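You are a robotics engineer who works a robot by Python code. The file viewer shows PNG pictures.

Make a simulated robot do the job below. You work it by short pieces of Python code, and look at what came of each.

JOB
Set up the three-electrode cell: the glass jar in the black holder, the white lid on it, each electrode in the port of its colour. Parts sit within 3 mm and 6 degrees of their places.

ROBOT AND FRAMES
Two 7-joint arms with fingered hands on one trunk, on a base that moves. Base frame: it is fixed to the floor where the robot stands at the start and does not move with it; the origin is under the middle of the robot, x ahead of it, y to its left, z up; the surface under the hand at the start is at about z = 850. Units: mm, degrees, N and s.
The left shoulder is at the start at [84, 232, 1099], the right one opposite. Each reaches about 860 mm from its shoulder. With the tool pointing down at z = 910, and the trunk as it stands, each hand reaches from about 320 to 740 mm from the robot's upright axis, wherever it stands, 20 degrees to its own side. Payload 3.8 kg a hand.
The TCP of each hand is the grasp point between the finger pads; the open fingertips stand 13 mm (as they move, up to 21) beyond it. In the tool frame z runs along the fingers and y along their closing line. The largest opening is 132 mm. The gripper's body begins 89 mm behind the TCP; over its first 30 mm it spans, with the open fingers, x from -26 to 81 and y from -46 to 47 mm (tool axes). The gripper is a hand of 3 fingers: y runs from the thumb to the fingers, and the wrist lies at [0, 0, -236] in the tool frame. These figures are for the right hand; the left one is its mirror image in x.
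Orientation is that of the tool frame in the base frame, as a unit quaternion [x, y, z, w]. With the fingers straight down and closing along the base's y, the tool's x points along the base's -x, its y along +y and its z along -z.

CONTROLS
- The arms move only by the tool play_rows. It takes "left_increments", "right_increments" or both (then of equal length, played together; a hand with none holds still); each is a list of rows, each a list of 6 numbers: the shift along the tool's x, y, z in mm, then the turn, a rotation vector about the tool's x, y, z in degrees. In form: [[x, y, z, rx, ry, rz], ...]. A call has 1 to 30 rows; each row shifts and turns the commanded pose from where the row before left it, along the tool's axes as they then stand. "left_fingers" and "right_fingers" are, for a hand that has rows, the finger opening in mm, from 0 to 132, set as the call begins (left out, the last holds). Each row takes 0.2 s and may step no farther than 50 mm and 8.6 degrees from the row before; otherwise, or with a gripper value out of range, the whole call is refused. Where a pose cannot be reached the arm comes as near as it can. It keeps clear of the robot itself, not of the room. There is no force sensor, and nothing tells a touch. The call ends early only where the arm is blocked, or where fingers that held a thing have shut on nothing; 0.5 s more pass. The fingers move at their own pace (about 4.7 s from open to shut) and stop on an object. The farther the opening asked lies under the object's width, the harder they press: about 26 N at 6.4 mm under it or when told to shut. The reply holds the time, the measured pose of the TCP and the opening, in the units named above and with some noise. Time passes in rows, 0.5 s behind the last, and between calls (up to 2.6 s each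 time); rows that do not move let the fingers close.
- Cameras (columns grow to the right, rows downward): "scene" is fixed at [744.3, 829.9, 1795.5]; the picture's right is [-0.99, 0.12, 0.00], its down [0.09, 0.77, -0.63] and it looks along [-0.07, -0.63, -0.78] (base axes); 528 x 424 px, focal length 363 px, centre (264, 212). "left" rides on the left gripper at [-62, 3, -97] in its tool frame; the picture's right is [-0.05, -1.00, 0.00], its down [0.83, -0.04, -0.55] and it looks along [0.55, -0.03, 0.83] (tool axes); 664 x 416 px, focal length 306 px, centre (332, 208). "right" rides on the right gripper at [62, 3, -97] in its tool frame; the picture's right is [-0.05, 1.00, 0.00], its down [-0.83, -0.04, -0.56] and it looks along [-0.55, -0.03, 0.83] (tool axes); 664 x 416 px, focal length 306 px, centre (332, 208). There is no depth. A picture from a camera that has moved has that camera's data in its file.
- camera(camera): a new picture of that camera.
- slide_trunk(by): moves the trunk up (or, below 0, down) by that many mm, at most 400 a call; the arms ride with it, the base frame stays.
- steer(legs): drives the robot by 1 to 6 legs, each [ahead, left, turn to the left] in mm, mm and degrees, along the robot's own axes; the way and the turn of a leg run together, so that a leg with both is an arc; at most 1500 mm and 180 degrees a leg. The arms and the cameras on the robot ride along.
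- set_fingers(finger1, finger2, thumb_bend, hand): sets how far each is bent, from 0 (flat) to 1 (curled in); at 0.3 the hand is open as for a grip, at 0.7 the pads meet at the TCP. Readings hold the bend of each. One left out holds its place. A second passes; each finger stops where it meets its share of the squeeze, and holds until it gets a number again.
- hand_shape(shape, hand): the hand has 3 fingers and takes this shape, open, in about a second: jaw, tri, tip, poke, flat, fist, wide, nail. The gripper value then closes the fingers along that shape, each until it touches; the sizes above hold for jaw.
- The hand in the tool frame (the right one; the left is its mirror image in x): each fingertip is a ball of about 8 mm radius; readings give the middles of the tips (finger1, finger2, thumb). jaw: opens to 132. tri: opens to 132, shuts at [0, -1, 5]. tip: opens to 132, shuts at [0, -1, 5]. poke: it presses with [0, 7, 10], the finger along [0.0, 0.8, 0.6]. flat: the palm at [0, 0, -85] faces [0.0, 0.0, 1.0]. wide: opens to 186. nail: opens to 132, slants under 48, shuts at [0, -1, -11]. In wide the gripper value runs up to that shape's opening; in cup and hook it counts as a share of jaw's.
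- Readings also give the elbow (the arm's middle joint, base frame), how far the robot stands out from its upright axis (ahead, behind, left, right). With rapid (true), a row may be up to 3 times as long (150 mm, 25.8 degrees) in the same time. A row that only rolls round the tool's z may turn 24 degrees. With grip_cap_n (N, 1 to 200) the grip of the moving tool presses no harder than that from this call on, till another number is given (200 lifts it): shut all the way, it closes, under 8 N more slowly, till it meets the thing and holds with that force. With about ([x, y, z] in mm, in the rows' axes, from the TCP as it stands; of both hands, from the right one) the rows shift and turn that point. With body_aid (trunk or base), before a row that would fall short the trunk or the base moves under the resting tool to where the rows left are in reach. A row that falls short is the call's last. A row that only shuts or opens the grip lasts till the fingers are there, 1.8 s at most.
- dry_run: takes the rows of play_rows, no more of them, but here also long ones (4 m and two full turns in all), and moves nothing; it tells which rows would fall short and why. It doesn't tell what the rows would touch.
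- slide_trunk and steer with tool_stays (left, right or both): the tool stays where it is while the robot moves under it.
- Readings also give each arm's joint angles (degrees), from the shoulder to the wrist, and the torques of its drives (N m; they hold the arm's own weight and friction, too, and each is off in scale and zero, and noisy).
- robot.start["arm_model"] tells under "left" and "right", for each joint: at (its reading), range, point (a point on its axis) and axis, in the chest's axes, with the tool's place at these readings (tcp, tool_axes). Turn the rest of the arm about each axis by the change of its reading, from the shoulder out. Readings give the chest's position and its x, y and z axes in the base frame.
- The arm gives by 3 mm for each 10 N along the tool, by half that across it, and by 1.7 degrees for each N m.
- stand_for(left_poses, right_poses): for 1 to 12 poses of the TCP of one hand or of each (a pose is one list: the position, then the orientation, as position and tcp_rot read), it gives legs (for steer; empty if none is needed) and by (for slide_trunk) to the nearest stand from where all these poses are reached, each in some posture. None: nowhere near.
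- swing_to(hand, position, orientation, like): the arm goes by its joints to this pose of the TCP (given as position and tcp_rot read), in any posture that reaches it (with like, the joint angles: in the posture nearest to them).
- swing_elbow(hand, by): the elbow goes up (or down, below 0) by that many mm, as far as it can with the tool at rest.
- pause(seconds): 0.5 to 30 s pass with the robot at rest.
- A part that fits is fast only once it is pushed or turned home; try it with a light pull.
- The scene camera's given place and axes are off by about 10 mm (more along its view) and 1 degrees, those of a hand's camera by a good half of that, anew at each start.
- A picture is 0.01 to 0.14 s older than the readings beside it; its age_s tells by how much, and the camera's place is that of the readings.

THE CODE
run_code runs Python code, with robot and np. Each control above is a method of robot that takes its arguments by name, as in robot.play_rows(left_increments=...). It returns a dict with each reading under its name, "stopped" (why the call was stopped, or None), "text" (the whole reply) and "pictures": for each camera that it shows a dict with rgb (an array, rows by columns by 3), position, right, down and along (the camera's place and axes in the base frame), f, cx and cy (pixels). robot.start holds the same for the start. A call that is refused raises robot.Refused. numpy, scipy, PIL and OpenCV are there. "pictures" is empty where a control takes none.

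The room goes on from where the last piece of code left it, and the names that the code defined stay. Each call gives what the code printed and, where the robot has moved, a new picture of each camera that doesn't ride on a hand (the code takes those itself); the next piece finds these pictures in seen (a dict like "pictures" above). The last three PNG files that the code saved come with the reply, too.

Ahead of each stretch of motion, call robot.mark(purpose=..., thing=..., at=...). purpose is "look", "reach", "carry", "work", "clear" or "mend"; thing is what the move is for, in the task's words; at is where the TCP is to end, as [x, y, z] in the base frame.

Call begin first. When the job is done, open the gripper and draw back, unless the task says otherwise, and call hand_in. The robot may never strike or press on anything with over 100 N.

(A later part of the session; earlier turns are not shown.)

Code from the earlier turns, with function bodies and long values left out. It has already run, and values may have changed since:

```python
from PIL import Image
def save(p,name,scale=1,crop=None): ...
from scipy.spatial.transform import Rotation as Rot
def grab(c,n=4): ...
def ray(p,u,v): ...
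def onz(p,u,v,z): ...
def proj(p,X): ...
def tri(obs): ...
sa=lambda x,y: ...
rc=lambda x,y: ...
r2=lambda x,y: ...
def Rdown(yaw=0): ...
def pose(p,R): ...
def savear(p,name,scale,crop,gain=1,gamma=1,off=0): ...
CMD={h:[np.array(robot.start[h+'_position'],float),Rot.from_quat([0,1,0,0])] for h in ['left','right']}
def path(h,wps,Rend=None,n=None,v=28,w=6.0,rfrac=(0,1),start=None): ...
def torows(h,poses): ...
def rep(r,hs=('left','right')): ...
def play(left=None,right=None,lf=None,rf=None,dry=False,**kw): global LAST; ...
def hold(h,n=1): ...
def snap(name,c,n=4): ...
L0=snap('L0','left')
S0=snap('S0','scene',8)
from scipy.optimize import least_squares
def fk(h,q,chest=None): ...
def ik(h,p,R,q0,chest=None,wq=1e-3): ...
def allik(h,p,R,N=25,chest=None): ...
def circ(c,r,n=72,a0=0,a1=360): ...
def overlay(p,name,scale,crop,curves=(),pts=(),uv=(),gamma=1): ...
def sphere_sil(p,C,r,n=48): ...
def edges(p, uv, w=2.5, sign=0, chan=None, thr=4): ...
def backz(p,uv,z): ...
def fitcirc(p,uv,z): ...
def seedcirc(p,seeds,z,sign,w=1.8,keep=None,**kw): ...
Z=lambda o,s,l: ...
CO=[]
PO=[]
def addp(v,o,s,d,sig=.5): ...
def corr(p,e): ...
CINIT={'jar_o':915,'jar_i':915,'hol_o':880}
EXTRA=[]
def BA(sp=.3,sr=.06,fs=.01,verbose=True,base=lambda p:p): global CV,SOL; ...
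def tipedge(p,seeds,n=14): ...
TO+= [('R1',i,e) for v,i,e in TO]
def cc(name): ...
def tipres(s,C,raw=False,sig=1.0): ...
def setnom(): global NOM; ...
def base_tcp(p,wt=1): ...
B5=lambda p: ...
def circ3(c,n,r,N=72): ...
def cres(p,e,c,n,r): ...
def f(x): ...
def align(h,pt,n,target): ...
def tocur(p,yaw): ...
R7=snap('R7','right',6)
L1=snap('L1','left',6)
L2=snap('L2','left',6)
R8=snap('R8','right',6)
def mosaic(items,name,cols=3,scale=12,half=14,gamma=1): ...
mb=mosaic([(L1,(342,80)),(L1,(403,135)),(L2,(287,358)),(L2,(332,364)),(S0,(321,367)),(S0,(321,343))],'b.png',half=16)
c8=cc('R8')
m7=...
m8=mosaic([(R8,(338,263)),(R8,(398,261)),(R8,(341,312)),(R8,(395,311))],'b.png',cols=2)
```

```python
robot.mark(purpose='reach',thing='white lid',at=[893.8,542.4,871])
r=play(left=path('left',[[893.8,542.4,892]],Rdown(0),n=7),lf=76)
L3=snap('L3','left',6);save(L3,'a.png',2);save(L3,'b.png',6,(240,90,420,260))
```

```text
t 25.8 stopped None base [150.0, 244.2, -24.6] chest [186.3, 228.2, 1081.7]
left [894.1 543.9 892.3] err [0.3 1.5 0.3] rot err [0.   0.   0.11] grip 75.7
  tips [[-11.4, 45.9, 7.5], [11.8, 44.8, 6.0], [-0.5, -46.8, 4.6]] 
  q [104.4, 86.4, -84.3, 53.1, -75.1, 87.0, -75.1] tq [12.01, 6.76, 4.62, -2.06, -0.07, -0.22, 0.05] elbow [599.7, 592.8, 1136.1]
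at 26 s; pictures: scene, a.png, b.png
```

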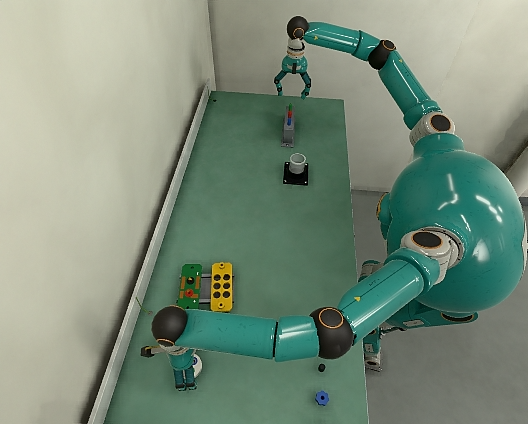

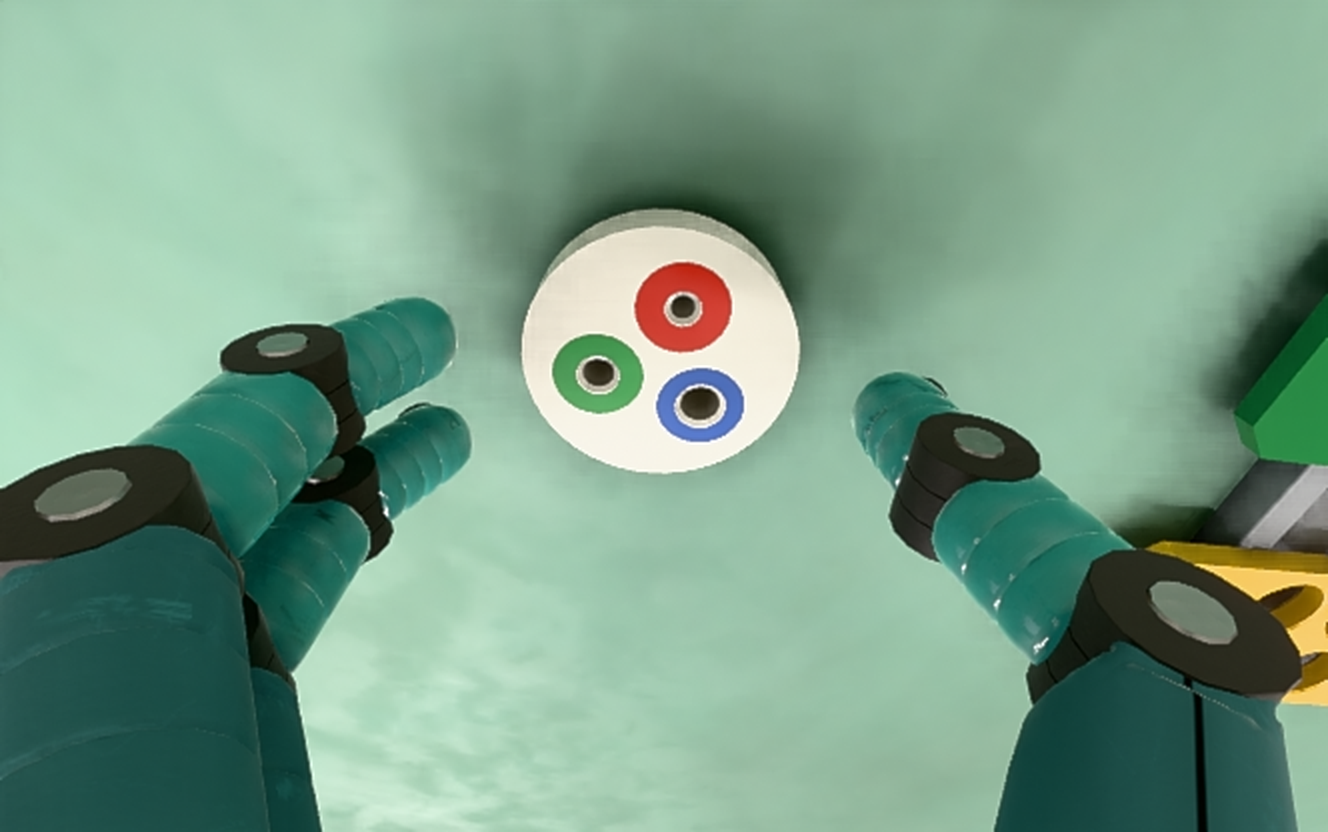

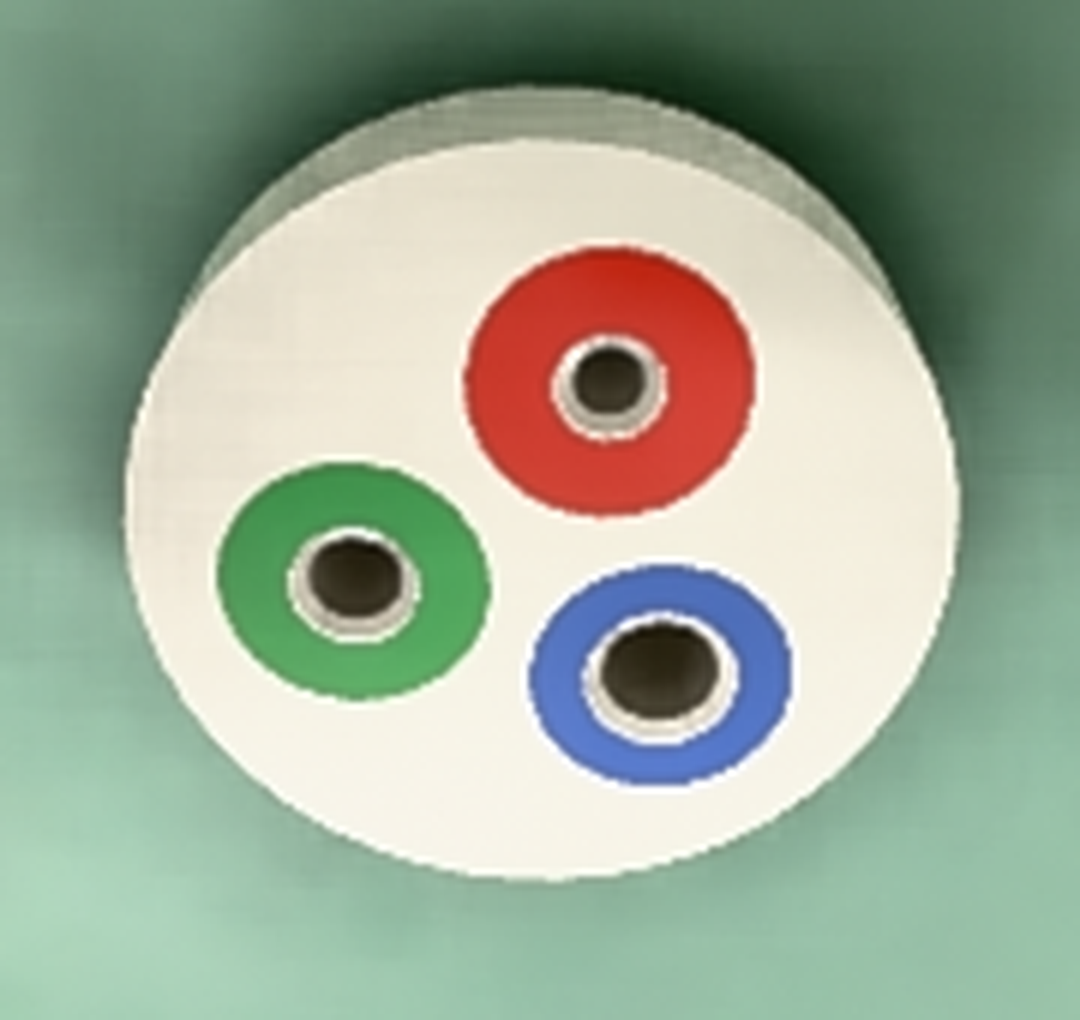

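```python
c3=cc('L3');c2=cc('L2')
CO.append(('L3','lid',seedcirc(c3,Z((240,90),6,[(123,510),(961,510),(540,882),(540,139)]),870,-1,w=1.5)))
for k,s3,s2 in [('r',[(463,380),(757,380),(610,244),(608,519)],[(440,388),(738,388),(590,230),(588,545)]),('g',[(216,578),(492,584),(352,461),(356,701)],[(182,620),(468,625),(322,478),(328,767)]),('b',[(528,676),(794,674),(662,563),(660,787)],[(508,740),(787,738),(648,599),(645,877)])]:
    CINIT['ring_'+k]=870
    CO.append(('L3','ring_'+k,seedcirc(c3,Z((240,90),6,s3),870,1,w=1.5)))
    CO.append(('L2','ring_'+k,seedcirc(c2,Z((275,48),10,s2),870,1,w=1.5)))
setnom();BA(sp=.5,sr=.08,base=B5,verbose=['m_l','v_L','lid','ring','lp'])
c3=CV['L3'];Lc=SOL['lid']
eb=tipedge(L3,Z((240,90),6,[(260,205),(380,115),(530,84),(700,118),(840,215)]),20)
for z in np.arange(856,868,1.): print(z,(np.linalg.norm(backz(c3,eb,z)[0][:,:2]-Lc[:2],axis=1).mean()).round(2),end='; ')
print()
for k,s_ in [('r',[(571,381),(648,381),(610,346),(609,415)]),('g',[(307,577),(403,579),(355,536),(356,619)]),('b',[(599,671),(720,670),(660,620),(659,720)])]:
    print(k,fitcirc(c3,Z((240,90),6,s_),Lc[2]-1)[0].round(2))
for k,s_ in [('r',[(551,387),(667,386),(610,334),(609,440)]),('g',[(287,584),(421,586),(354,527),(355,643)]),('b',[(581,679),(739,678),(661,612),(660,745)])]:
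    print(k,fitcirc(c3,Z((240,90),6,s_),Lc[2])[0].round(2))
```

```text
circle [892.22 543.71  30.2 ] med 0.06 72
circle [905.61 539.59  10.  ] med 0.04 72
circle [906.65 538.54   9.79] med 0.07 72
circle [889.05 557.39  10.02] med 0.05 72
circle [890.34 556.05   9.74] med 0.07 72
circle [881.93 534.15  10.  ] med 0.05 72
circle [883.36 533.16   9.74] med 0.07 72
left [-61.96   3.2  -97.14]
right [ 61.96   3.2  -97.14]
cost 143.7
m_left [ 1.62 -1.99  0.58  0.27 -0.18  0.28 -0.  ] +- [0.4 0.4 0.6 0.2 0.1 0.1 0. ]
v_L0 [-0.17 -0.17 -0.11  0.01 -0.01 -0.04] +- [0.5 0.5 0.5 0.1 0.1 0.1]
v_L1 [-0.13 -0.25 -0.09  0.03 -0.01 -0.01] +- [0.5 0.5 0.5 0.1 0.1 0.1]
v_L2 [-0.21  0.15 -0.06 -0.01 -0.01 -0.02] +- [0.4 0.4 0.5 0.1 0.1 0.1]
v_L3 [0.42 0.   0.16 0.   0.03 0.  ] +- [0.4 0.4 0.5 0.1 0.1 0.1]
lp_b [885.08 533.88 873.71] +- [0.8 0.5 1.5]
lp_g [891.89 556.33 873.71] +- [0.8 0.5 1.5]
lp_r [907.96 539.13 873.75] +- [0.7 0.5 1.5]
lid [894.81 543.12 873.74  29.22] +- [0.7 0.4 1.4 0.2]
ring_r [907.88 539.17 874.07   9.62] +- [0.6 0.4 1.5 0.1]
ring_g [891.92 556.29 874.14   9.62] +- [0.7 0.4 1.4 0.1]
ring_b [885.1  533.89 874.13   9.61] +- [0.7 0.4 1.4 0.1]
bad []
856.0 28.05; 857.0 28.26; 858.0 28.46; 859.0 28.67; 860.0 28.88; 861.0 29.09; 862.0 29.3; 863.0 29.51; 864.0 29.72; 865.0 29.94; 866.0 30.16; 867.0 30.38; 
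r [907.81 539.15   2.53]
g [891.79 556.35   3.42]
b [885.02 533.92   4.43]
r [907.73 539.21   3.83]
g [891.7  556.33   4.76]
b [884.85 533.92   5.81]
at 26 s; pictures: none, as the robot has not moved
```

```python
def est_tcp(c):
    h=c['cam'];n=corr(NOM[h],SOL['m_'+h])
    Bn=np.array([n['right'],n['down'],n['along']]).T;Bc=np.array([c['right'],c['down'],c['along']]).T
    R=Rot.from_matrix(Bc@Bn.T);return c['position']-R.apply(n['position']),R
pe,Re=est_tcp(CV['L3']);off=pe-CMD['left'][0];print(off)
tp=np.array([894.8,542.6,873.2])-off
robot.mark(purpose='reach',thing='white lid',at=tp.round(1).tolist())
r=play(left=path('left',[tp],n=2),lf=68)
r=play(left=hold('left',3),lf=44,grip_cap_n=15)
L4=snap('L4','left',6);save(L4,'a.png',2)
```

```text
[-0.13388862  1.22252862  0.10531405]
t 26.7 stopped None base [150.0, 244.2, -24.6] chest [186.3, 228.2, 1081.7]
left [894.5 543.4 872.4] err [-0.4  2.  -0.7] rot err [0.   0.   0.11] grip 67.7
  tips [[-12.4, 42.2, 5.5], [12.3, 42.3, 5.2], [0.3, -42.9, 3.8]] 
  q [102.2, 85.6, -84.3, 53.0, -74.5, 84.7, -75.2] tq [12.01, 7.0, 4.53, -2.21, -0.08, -0.21, 0.05] elbow [597.5, 589.3, 1130.0]
t 27.8 stopped None base [150.0, 244.2, -24.6] chest [186.4, 228.2, 1081.7]
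left [894.7 542.6 872.7] err [-0.2  1.2 -0.4] rot err [0.   0.   0.11] grip 50.4
  tips [[-12.8, 32.7, 4.8], [11.9, 33.4, 5.3], [0.0, -34.5, 3.8]] 
  q [102.1, 85.6, -84.3, 53.0, -74.5, 84.6, -75.1] tq [12.54, 7.14, 4.94, -2.66, -0.06, -0.12, -0.01] elbow [599.3, 591.5, 1128.7]
at 28 s; pictures: scene, a.png
```

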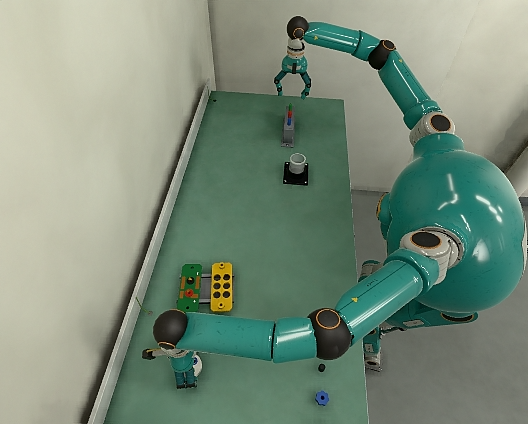

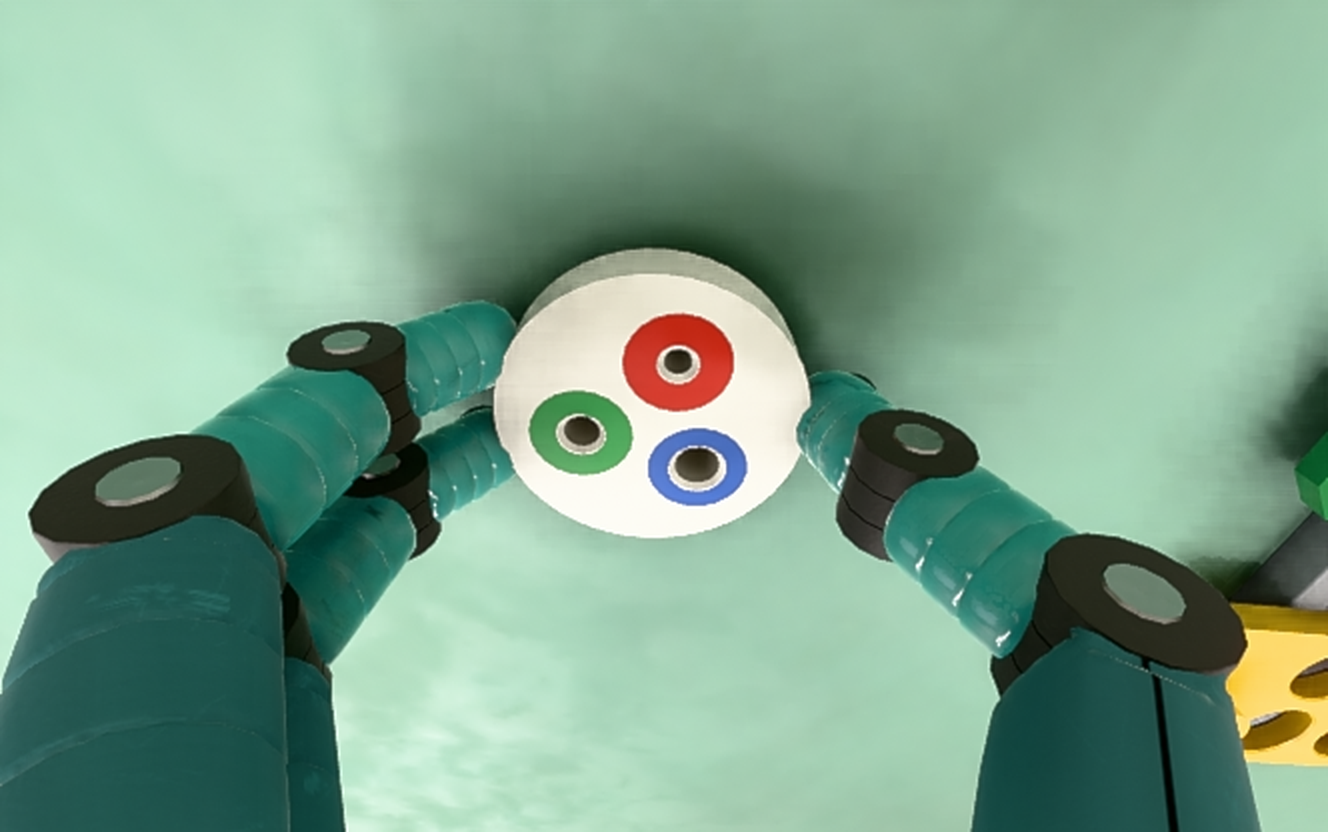

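```python
print(tri([(CV['L2'],1246/2,239/2),(CV['S0'],378/2,582/2)]),tri([(CV['L2'],1287/2,470/2),(CV['S0'],443/2,529/2)]))
robot.mark(purpose='carry',thing='white lid',at=[517.7,-104,942])
p0=CMD['left'][0]
pp=path('left',[p0+[0,0,35],[865,480,985],[720,220,1005],[545,-60,992],[517.7,-104.5,967]],n=26)
d=play(left=pp,dry=True)
if 'every row is in reach' in d['text']:
    r=play(left=pp)
    L5=snap('L5','left',6);save(L5,'a.png',2)
    R9=snap('R9','right',6);save(R9,'b.png',7,(300,240,460,416))
```

```text
(array([898.26322873, 343.41318507, 879.35921215]), [array([ 0.5, -0.2]), array([0.1, 0.1])]) (array([803.8158107 , 269.28957525, 880.18351738]), [array([ 2.1, -0.3]), array([0.3, 0.3])])
every row is in reach
left fingertips at the last pose, as now bent (base frame): [[530.0, -71.0, 961.0], [506.0, -70.0, 961.0], [518.0, -138.0, 962.0]]
t 33.4 stopped None base [150.0, 244.2, -24.6] chest [186.4, 228.1, 1081.7]
left [ 517.9 -103.6  965.8] err [ 0.2  0.9 -1.2] rot err [0.11 0.   0.23] grip 50.4
  tips [[-12.8, 32.7, 4.8], [11.9, 33.4, 5.3], [0.0, -34.5, 3.8]] 
  q [135.3, 13.2, -80.7, 58.5, -71.9, 91.9, 9.3] tq [17.45, 6.93, 5.0, -2.45, -0.11, -0.17, 0.03] elbow [536.7, 195.6, 1182.1]
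at 33 s; pictures: scene, a.png, b.png
```

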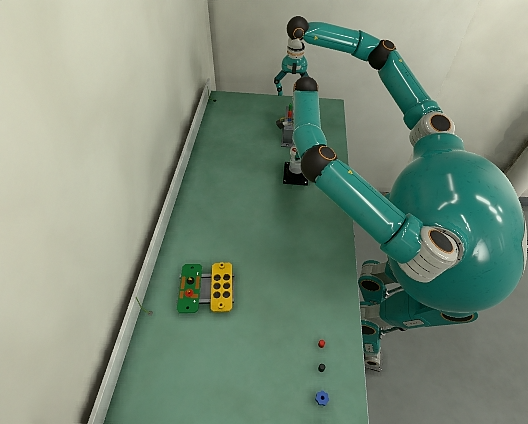

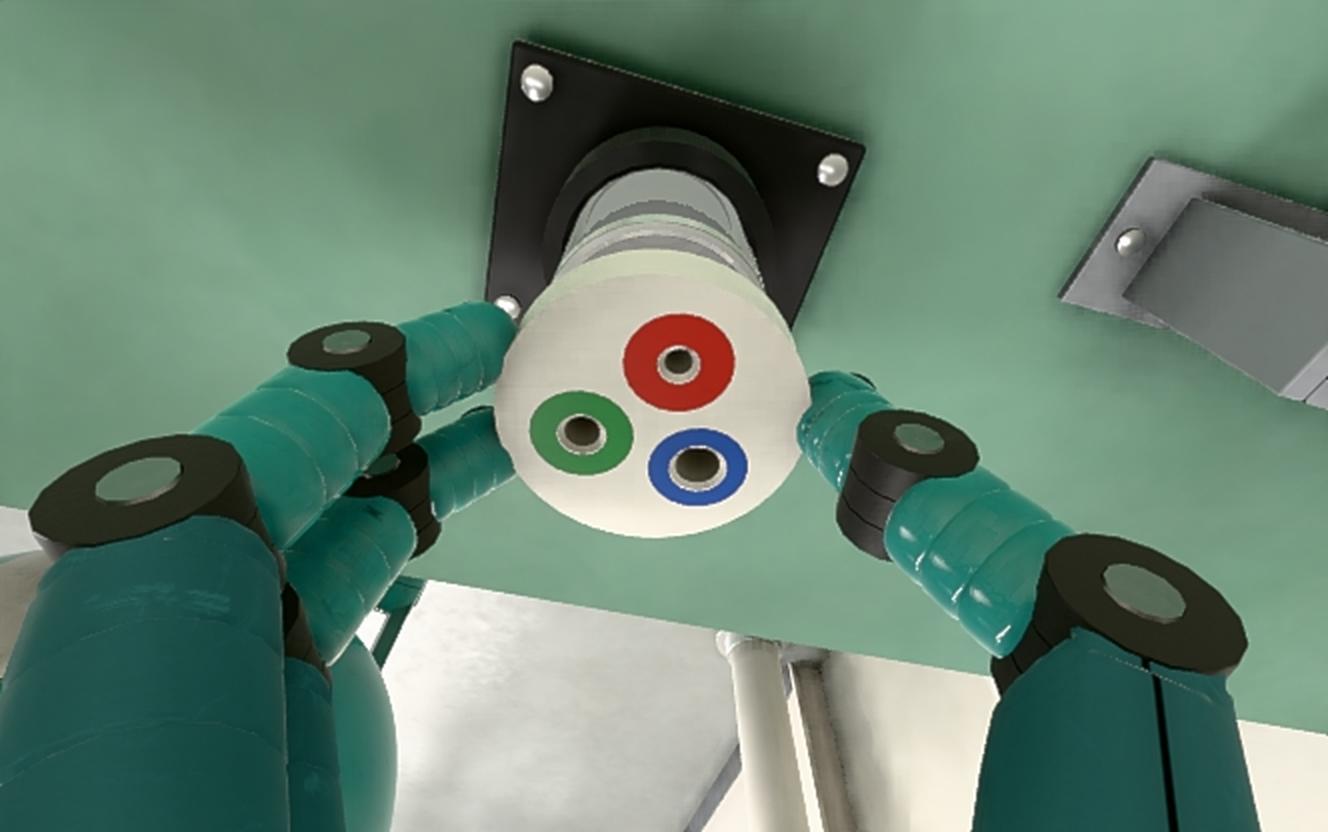

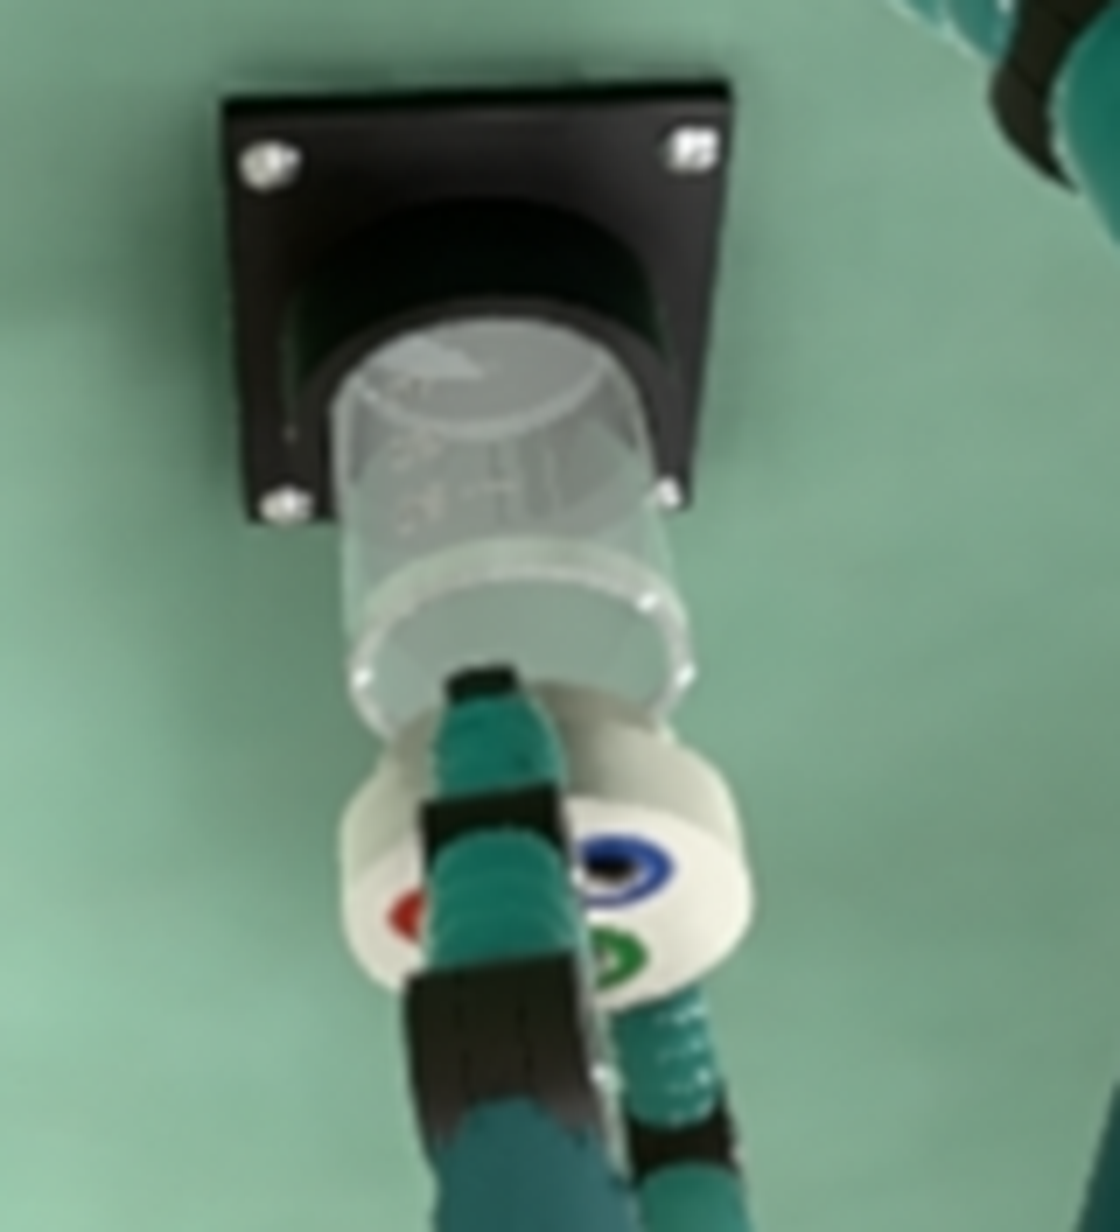

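```python
savear(L5,'a.png',5,(230,10,450,280),gamma=.8)
addp('L5',(0,0),2,{'h3':(537,83),'h1':(832.5,170),'rb1':(1060,297),'rt2':(1280,395)})
addp('R9',(300,240),7,{'h1':(269,164),'h2':(693,149),'h3':(285,505),'hc1':(222,99),'hc2':(730,78)})
c5=cc('L5');c9=cc('R9')
for k in ['lidh','ringh_r','ringh_g','ringh_b']: CINIT[k]=967
CO.append(('L5','lidh',seedcirc(c5,Z((0,0),2,[(495,400),(811,400),(653,538),(653,274)]),967,0,w=1.5,keep=lambda e:(e[:,1]>232)|((e[:,1]>180)&(e[:,0]<300)))))
for k,s_ in [('r',[(623,362),(735,362),(679,313),(679,411)]),('g',[(530,432),(634,434),(581,391),(582,476)]),('b',[(648,467),(748,467),(698,428),(698,506)])]:
    CO.append(('L5','ringh_'+k,seedcirc(c5,Z((0,0),2,s_),967,1,w=1.5)))
CO.append(('R9','lidh',tipedge(R9,Z((300,240),7,[(750,875),(747,925),(710,975),(620,1010)]),12)))
CO.append(('R9','lidh',tipedge(R9,Z((300,240),7,[(342,900),(348,935),(368,965),(398,990)]),8)))
CO.append(('R9','ringh_b',tipedge(R9,Z((300,240),7,[(590,836),(640,838),(673,868),(645,899),(595,907)]),14)))
setnom();BA(sp=.5,sr=.08,base=B5,verbose=['m_l','m_r','v_L','v_R9','lid','ringh','hol','jar2'])
c5=CV['L5']
EL={k:e for v,k,e in CO if v=='L5'}
def lidfit(c,EL,x0,RL,RR,RP_):
    def geo(x):
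        R=Rot.from_rotvec([x[3],x[4],0],degrees=True);n=R.apply([0,0,1])
        return n,{k:x[:3]+R.apply([RP_*np.cos(np.radians(x[5]+a)),RP_*np.sin(np.radians(x[5]+a)),.3]) for k,a in zip('rgb',[0,120,240])}
    def f(x):
        n,P=geo(x);return np.concatenate([cres(c,e,x[:3],n,RL) if k.startswith('lid') else cres(c,e,P[k[-1]],n,x[6]) for k,e in EL.items()])
    s=least_squares(f,np.r_[x0,RR],loss='soft_l1',f_scale=.5);print('lid',s.x.round(2),np.median(abs(s.fun)).round(2));return s.x,geo(s.x)
RPt=np.mean([np.linalg.norm(SOL['ring_'+k][:2]-SOL['lid'][:2]) for k in 'rgb']);print(RPt)
lidfit(CV['L3'],{k:e for v,k,e in CO if v=='L3'},[894,543,873,0,0,-17],SOL['lid'][3],9.6,RPt)
xl,(nl,Pl)=lidfit(c5,EL,[517,-103,967,0,0,-17],SOL['lid'][3],9.6,RPt)
overlay(c5,'a.png',5,(230,10,450,280),gamma=.8,curves=[circ(SOL['jar2_o'][:3],27.1),circ(SOL['jar2_o'][:3],23.9),circ(SOL['hol_o'][:3],SOL['hol_o'][3])])
```

```text
circle [ 517.93 -102.     29.37] med 0.06 38
circle [ 530.75 -106.04    9.8 ] med 0.04 72
circle [514.8  -88.55   9.8 ] med 0.04 72
circle [ 507.7  -111.2     9.77] med 0.05 72
left [-62.21   3.22 -97.15]
right [ 62.21   3.22 -97.15]
cost 608.0
m_left [ 1.12 -2.65  0.21 -0.08  0.06  0.04  0.  ] +- [0.4 0.4 0.6 0.1 0.1 0.1 0. ]
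m_right [ 3.29  1.4  -8.51  0.29  0.12  0.09 -0.  ] +- [0.3 0.3 0.5 0.1 0.1 0.1 0. ]
v_L0 [-0.35 -0.09  0.09  0.   -0.06 -0.04] +- [0.5 0.5 0.5 0.1 0.1 0.1]
v_L1 [ 0.17  0.07 -0.05 -0.01  0.02  0.01] +- [0.5 0.5 0.5 0.1 0.1 0.1]
v_L2 [-0.44 -0.16 -0.07  0.05 -0.09  0.04] +- [0.4 0.4 0.5 0.1 0.1 0.1]
v_L3 [0.16 0.18 0.29 0.02 0.01 0.  ] +- [0.4 0.4 0.5 0.1 0.1 0.1]
v_L5 [ 0.32 -0.38 -1.7  -0.04  0.15 -0.18] +- [0.4 0.4 0.7 0.1 0.1 0.1]
v_R9 [ 0.07 -0.16 -0.18  0.01  0.01 -0.01] +- [0.4 0.4 0.5 0.1 0.1 0.1]
hol_o [ 518.03 -103.2   883.44   35.1 ] +- [0.4 0.4 0.7 0.1]
jar2_o [ 517.7  -104.08  930.83   27.43] +- [0.4 1.4 1.  0.2]
jar2_i [ 517.71 -104.16  930.66   23.28] +- [0.4 1.4 1.  0.1]
lid [894.98 543.42 874.53  29.15] +- [0.7 0.4 1.4 0.2]
lidh [ 518.42 -103.01  968.     29.44] +- [0.4 0.4 0.7 0.2]
ringh_r [ 531.02 -106.96  967.      9.95] +- [16.6  1.9 30.   3.1]
ringh_g [514.6  -89.41 967.     9.96] +- [21.8  3.7 30.   3.1]
ringh_b [ 508.98 -112.27  968.71    9.75] +- [0.4 0.4 0.6 0.1]
bad [('R1', 'rb1', array([-1.5,  0.2])), ('R1', 'rt2', array([ 2.8, -0.1])), ('R0', 'rt2', array([ 0.1, -1.4])), ('R8', 'rt2', array([2.3, 0.3])), ('R7', 'rt2', array([1.4, 0.5])), ('L5', 'h1', array([-0.9,  1. ])), ('L5', 'rb1', array([-1.1,  0.6])), ('L5', 'rt2', array([ 47.6, -54.7]))]
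13.465123224178475
lid [894.95 543.42 874.23   0.01   0.53 -16.68   9.63] 0.13
lid [ 519.63 -102.9   969.42   -0.19    0.07  -16.79    9.66] 0.12
at 33 s; pictures: a.png
```

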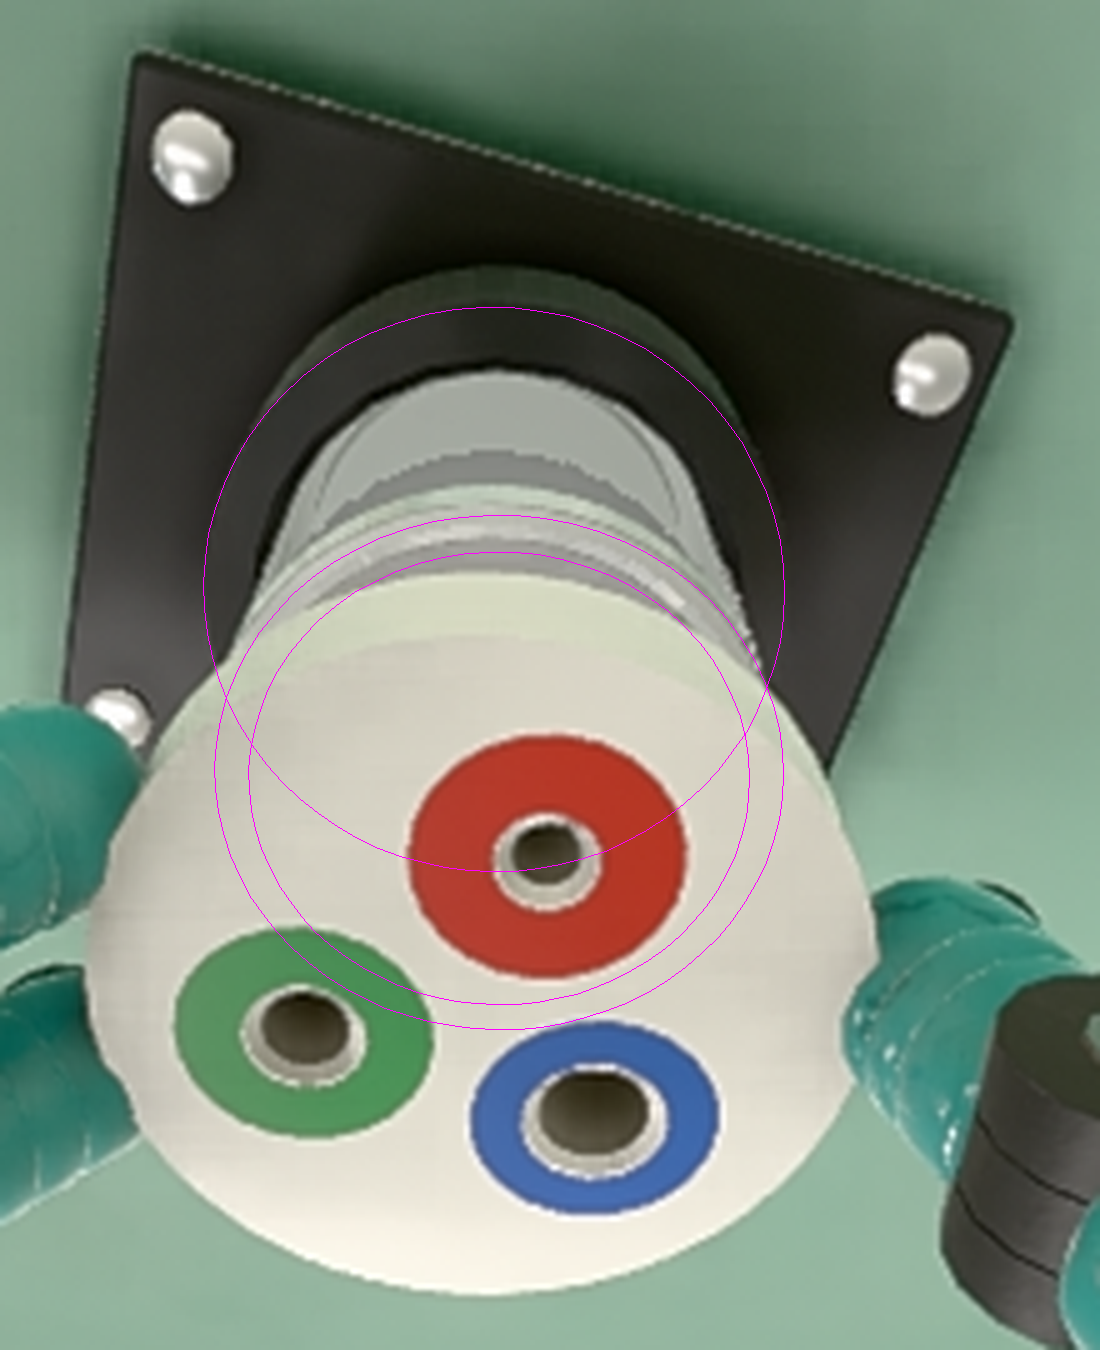

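```python
PO[:]=[o for o in PO if not (o[0]=='L5' and o[1] in('rt2','h1','h3'))]
addp('L5',(0,0),2,{'rt1':(1280,395)},1.0)
addp('L5',(230,10),5,{'h3':(192,157),'h1':(932,375)})
CO.append(('L5','hol_o',tipedge(L5,Z((230,10),5,[(300,385),(390,327),(495,307),(600,330),(690,388)]),16)) if False else ('L5','hol_o',Z((230,10),5,[(390,327),(495,307),(600,328),(783,575)])))
e=tipedge(L5,Z((230,10),5,[(370,571),(430,548),(500,540),(580,553),(650,587)]),16)
CO.append(('L5','jar2_i',e))
EXTRA.append(lambda s,C:np.r_[(s['jar2_i'][3]-s['jar_i'][3])/.3,(s['lid'][3]-s['lidh'][3])/.05,[(s['ringh_'+k][3]-s['ring_'+k][3])/.05 for k in 'rgb'],[(s['ringh_'+k][2]-s['lidh'][2]-.3)/.15 for k in 'rgb']])
BA(sp=.5,sr=.08,base=B5,verbose=['m_l','m_r','v_L','v_R9','lid','ringh','hol','jar2'])
c5=CV['L5']
RPt=np.mean([np.linalg.norm(SOL['ring_'+k][:2]-SOL['lid'][:2]) for k in 'rgb']);print(RPt)
xl,(nl,Pl)=lidfit(c5,EL,[517,-103,967,0,0,-17],SOL['lid'][3],9.6,RPt)
print(est_tcp(c5)[0],CMD['left'][0])
overlay(c5,'a.png',8,(260,60,400,160),gamma=.8,curves=[circ(SOL['jar2_o'][:3],27.1),circ(SOL['jar2_o'][:3],23.9),circ(SOL['hol_o'][:3],SOL['hol_o'][3])],uv=e)
Lh=SOL['lidh']
overlay(CV['R9'],'b.png',12,(335,305,420,395),curves=[circ(SOL['jar2_o'][:3],27.1),circ(Lh[:3],Lh[3]),circ(Lh[:3]-[0,0,12],Lh[3]),circ(Lh[:3]-[0,0,21],23)])
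```

```text
cost 172.2
m_left [ 1.56 -1.8   0.67  0.29 -0.14  0.22 -0.  ] +- [0.4 0.4 0.5 0.1 0.1 0.1 0. ]
m_right [ 3.07  1.37 -8.51  0.3   0.19  0.07 -0.  ] +- [0.2 0.3 0.5 0.1 0.1 0.1 0. ]
v_L0 [-0.26 -0.13 -0.02  0.   -0.03 -0.04] +- [0.5 0.5 0.5 0.1 0.1 0.1]
v_L1 [-0.08 -0.21 -0.07  0.02 -0.01 -0.  ] +- [0.5 0.5 0.5 0.1 0.1 0.1]
v_L2 [-0.25  0.09  0.05 -0.01 -0.02 -0.02] +- [0.4 0.4 0.4 0.1 0.1 0.1]
v_L3 [ 0.39  0.05  0.06 -0.    0.02  0.  ] +- [0.4 0.4 0.4 0.1 0.1 0.1]
v_L5 [ 0.24  0.1  -0.2   0.01  0.04 -0.01] +- [0.4 0.4 0.4 0.1 0.1 0.1]
v_R9 [ 0.12 -0.09 -0.05  0.   -0.   -0.04] +- [0.4 0.4 0.5 0.1 0.1 0.1]
hol_o [ 517.69 -103.21  883.63   35.04] +- [0.3 0.4 0.6 0.1]
jar2_o [ 518.18 -102.93  929.98   27.54] +- [0.3 0.5 0.7 0.1]
jar2_i [ 518.23 -103.01  929.81   23.44] +- [0.3 0.4 0.6 0.1]
lid [894.99 543.14 874.38  29.1 ] +- [0.5 0.4 0.9 0.1]
lidh [ 518.23 -102.83  968.14   29.07] +- [0.4 0.4 0.6 0.1]
ringh_r [ 530.98 -106.72  968.46    9.64] +- [0.4 0.4 0.6 0. ]
ringh_g [515.23 -89.55 968.47   9.64] +- [0.4 0.4 0.6 0. ]
ringh_b [ 508.35 -111.86  968.49    9.59] +- [0.4 0.4 0.6 0. ]
bad []
13.471657764174962
lid [ 518.13 -102.72  968.12   -0.1    -0.31  -17.26    9.66] 0.12
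[ 518.4023292  -103.46739289  966.26049166] [ 517.7 -104.5  967. ]
at 33 s; pictures: a.png, b.png
```

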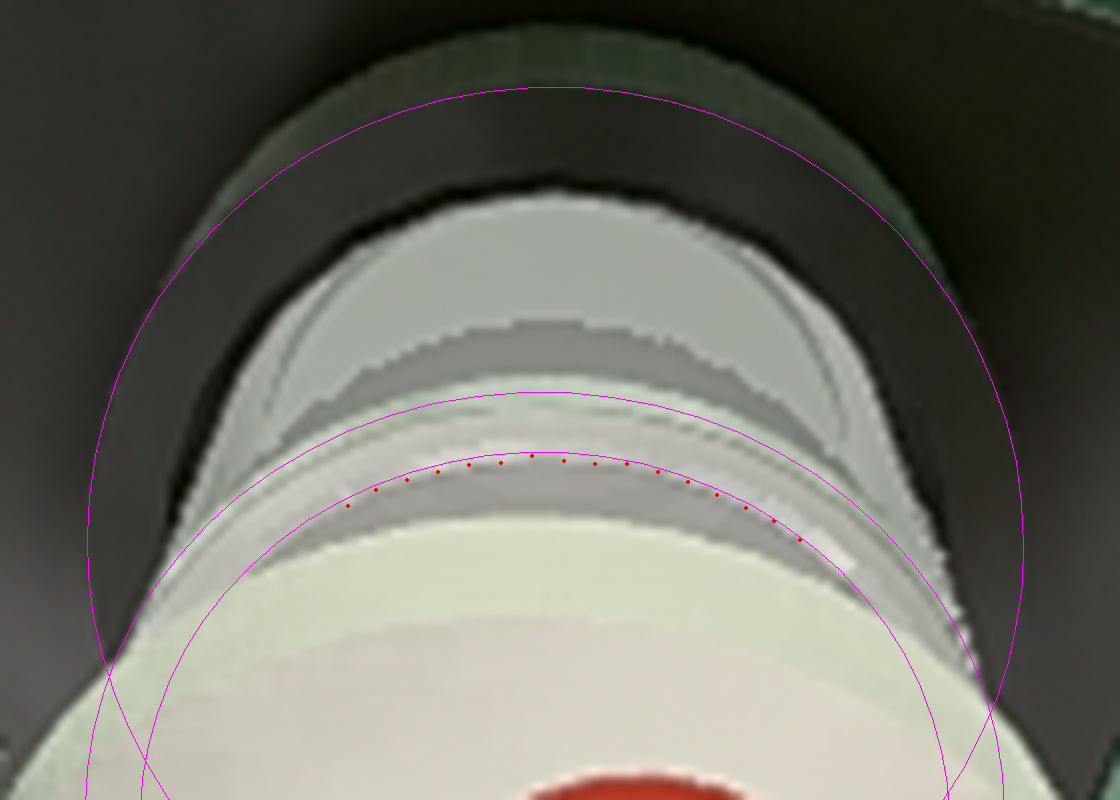

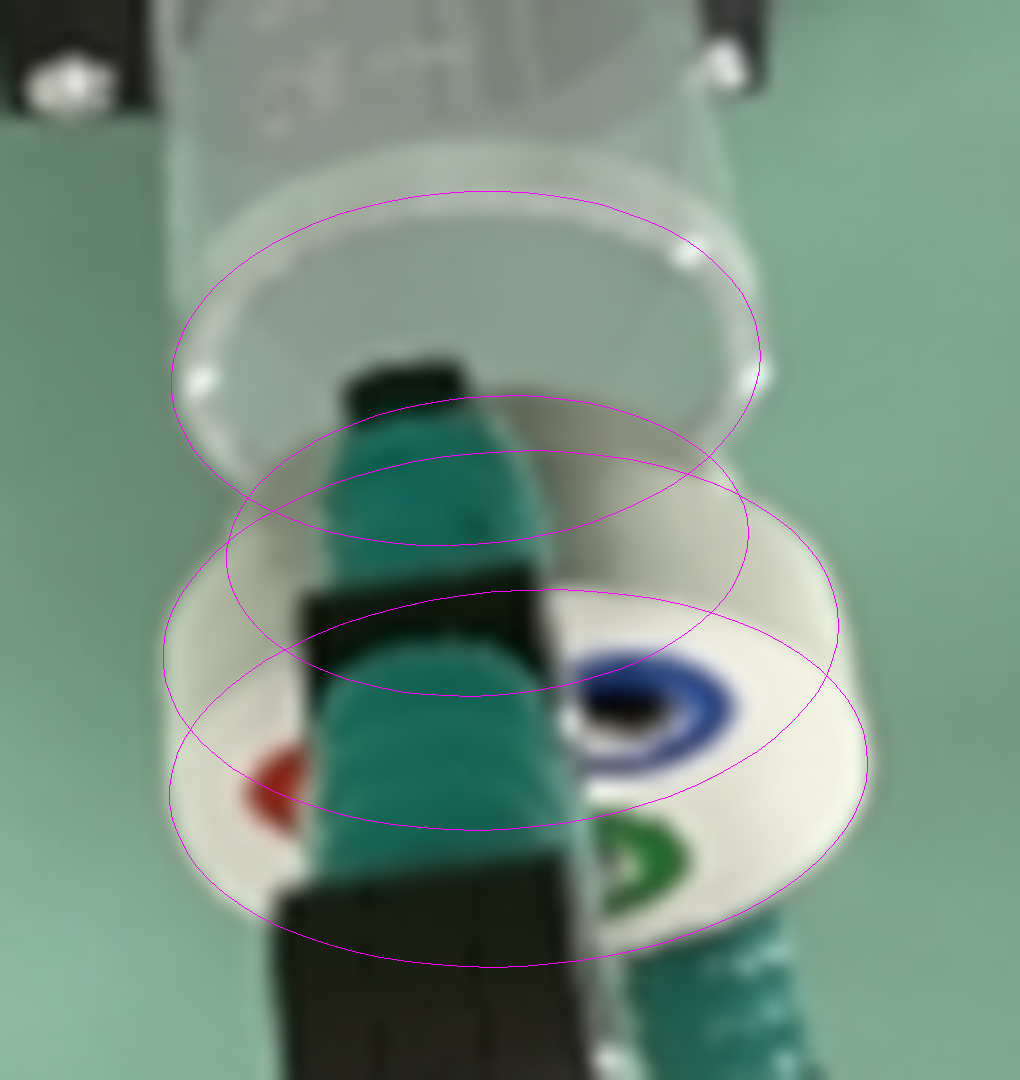

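```python
robot.mark(purpose='carry',thing='white lid',at=[517.4,-104.8,941.5])
r=play(left=path('left',[[517.4,-104.8,941.5]],n=6))
L6=snap('L6','left',6);savear(L6,'a.png',4,(220,10,460,280),gamma=.8)
R10=snap('R10','right',6);save(R10,'b.png',9,(320,280,430,400))
```

```text
t 34.8 stopped None base [150.0, 244.2, -24.6] chest [186.4, 228.1, 1081.7]
left [ 517.6 -103.1  940.2] err [ 0.2  1.7 -1.3] rot err [0.   0.   0.11] grip 50.4
  tips [[-12.8, 32.7, 4.8], [11.9, 33.4, 5.3], [0.0, -34.5, 3.8]] 
  q [133.1, 13.1, -81.8, 60.5, -73.2, 89.6, 10.3] tq [17.44, 6.28, 5.13, -2.4, -0.06, -0.12, 0.0] elbow [543.2, 194.7, 1169.7]
at 35 s; pictures: scene, a.png, b.png
```

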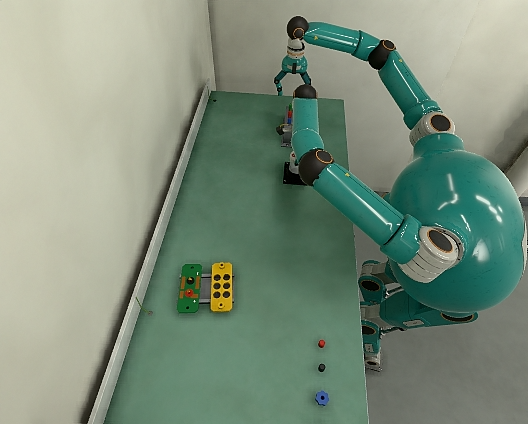

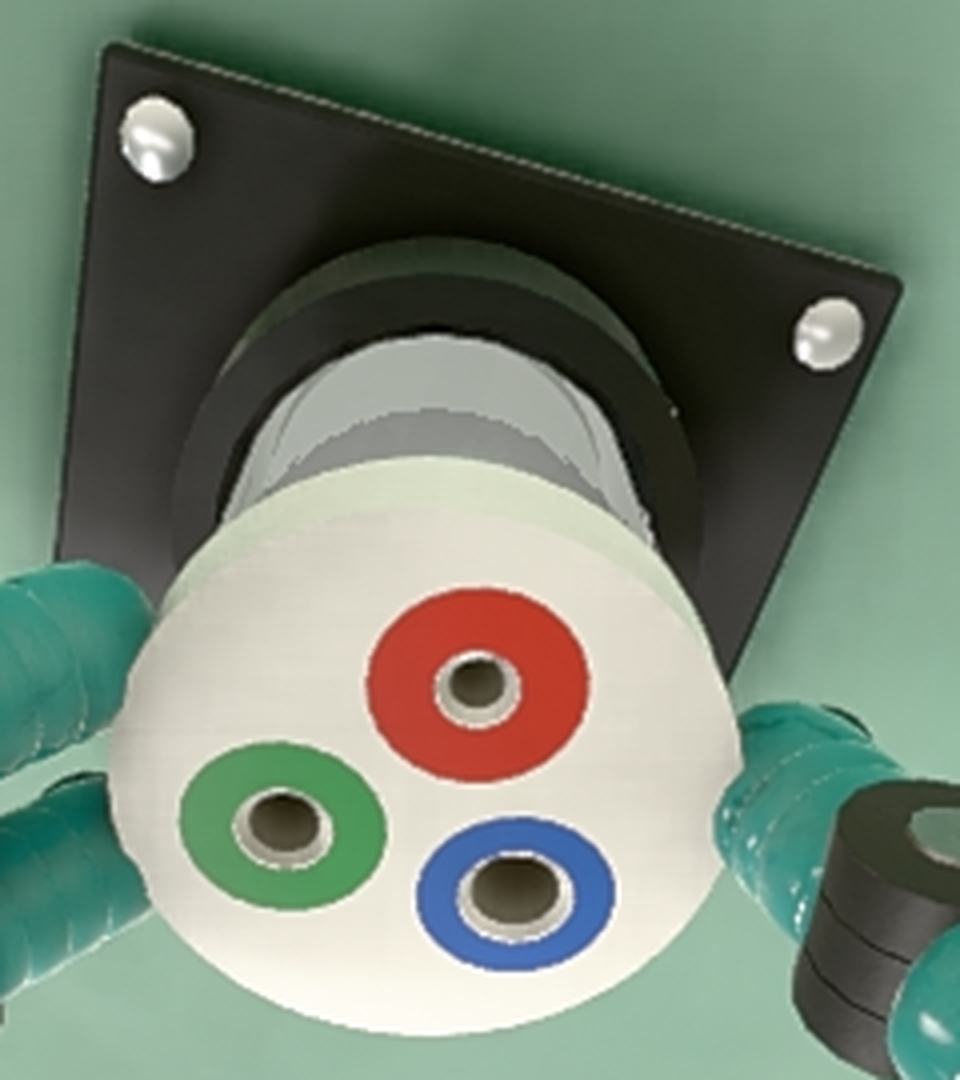

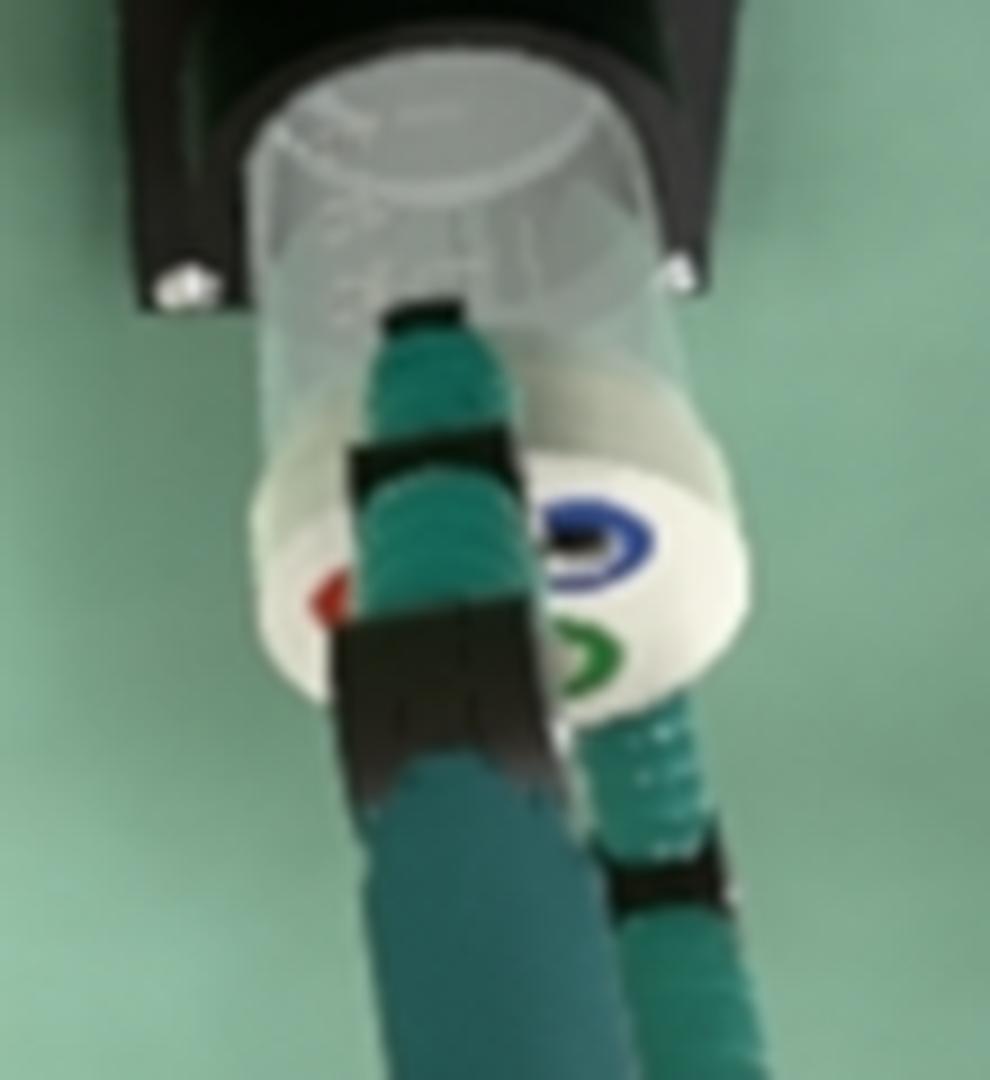

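```python
robot.mark(purpose='work',thing='white lid',at=[517.4,-104.8,940])
r=play(left=path('left',[[517.4,-104.8,936.5]],n=2))
L7=snap('L7','left',6);savear(L7,'a.png',4,(220,10,460,280),gamma=.8)
R11=snap('R11','right',6);save(R11,'b.png',9,(320,280,430,400))
```

```text
t 35.6 stopped None base [150.0, 244.2, -24.6] chest [186.2, 228.3, 1081.8]
left [ 518.3 -103.8  938.1] err [0.9 1.  1.6] rot err [0.   0.   0.11] grip 50.7
  tips [[-12.8, 32.7, 4.8], [11.9, 33.1, 4.7], [0.0, -34.5, 3.8]] 
  q [132.9, 13.1, -81.9, 60.7, -73.4, 89.3, 10.5] tq [13.88, 4.94, 3.64, -2.21, 0.07, -0.18, -0.05] elbow [544.1, 193.5, 1169.9]
at 36 s; pictures: scene, a.png, b.png
```

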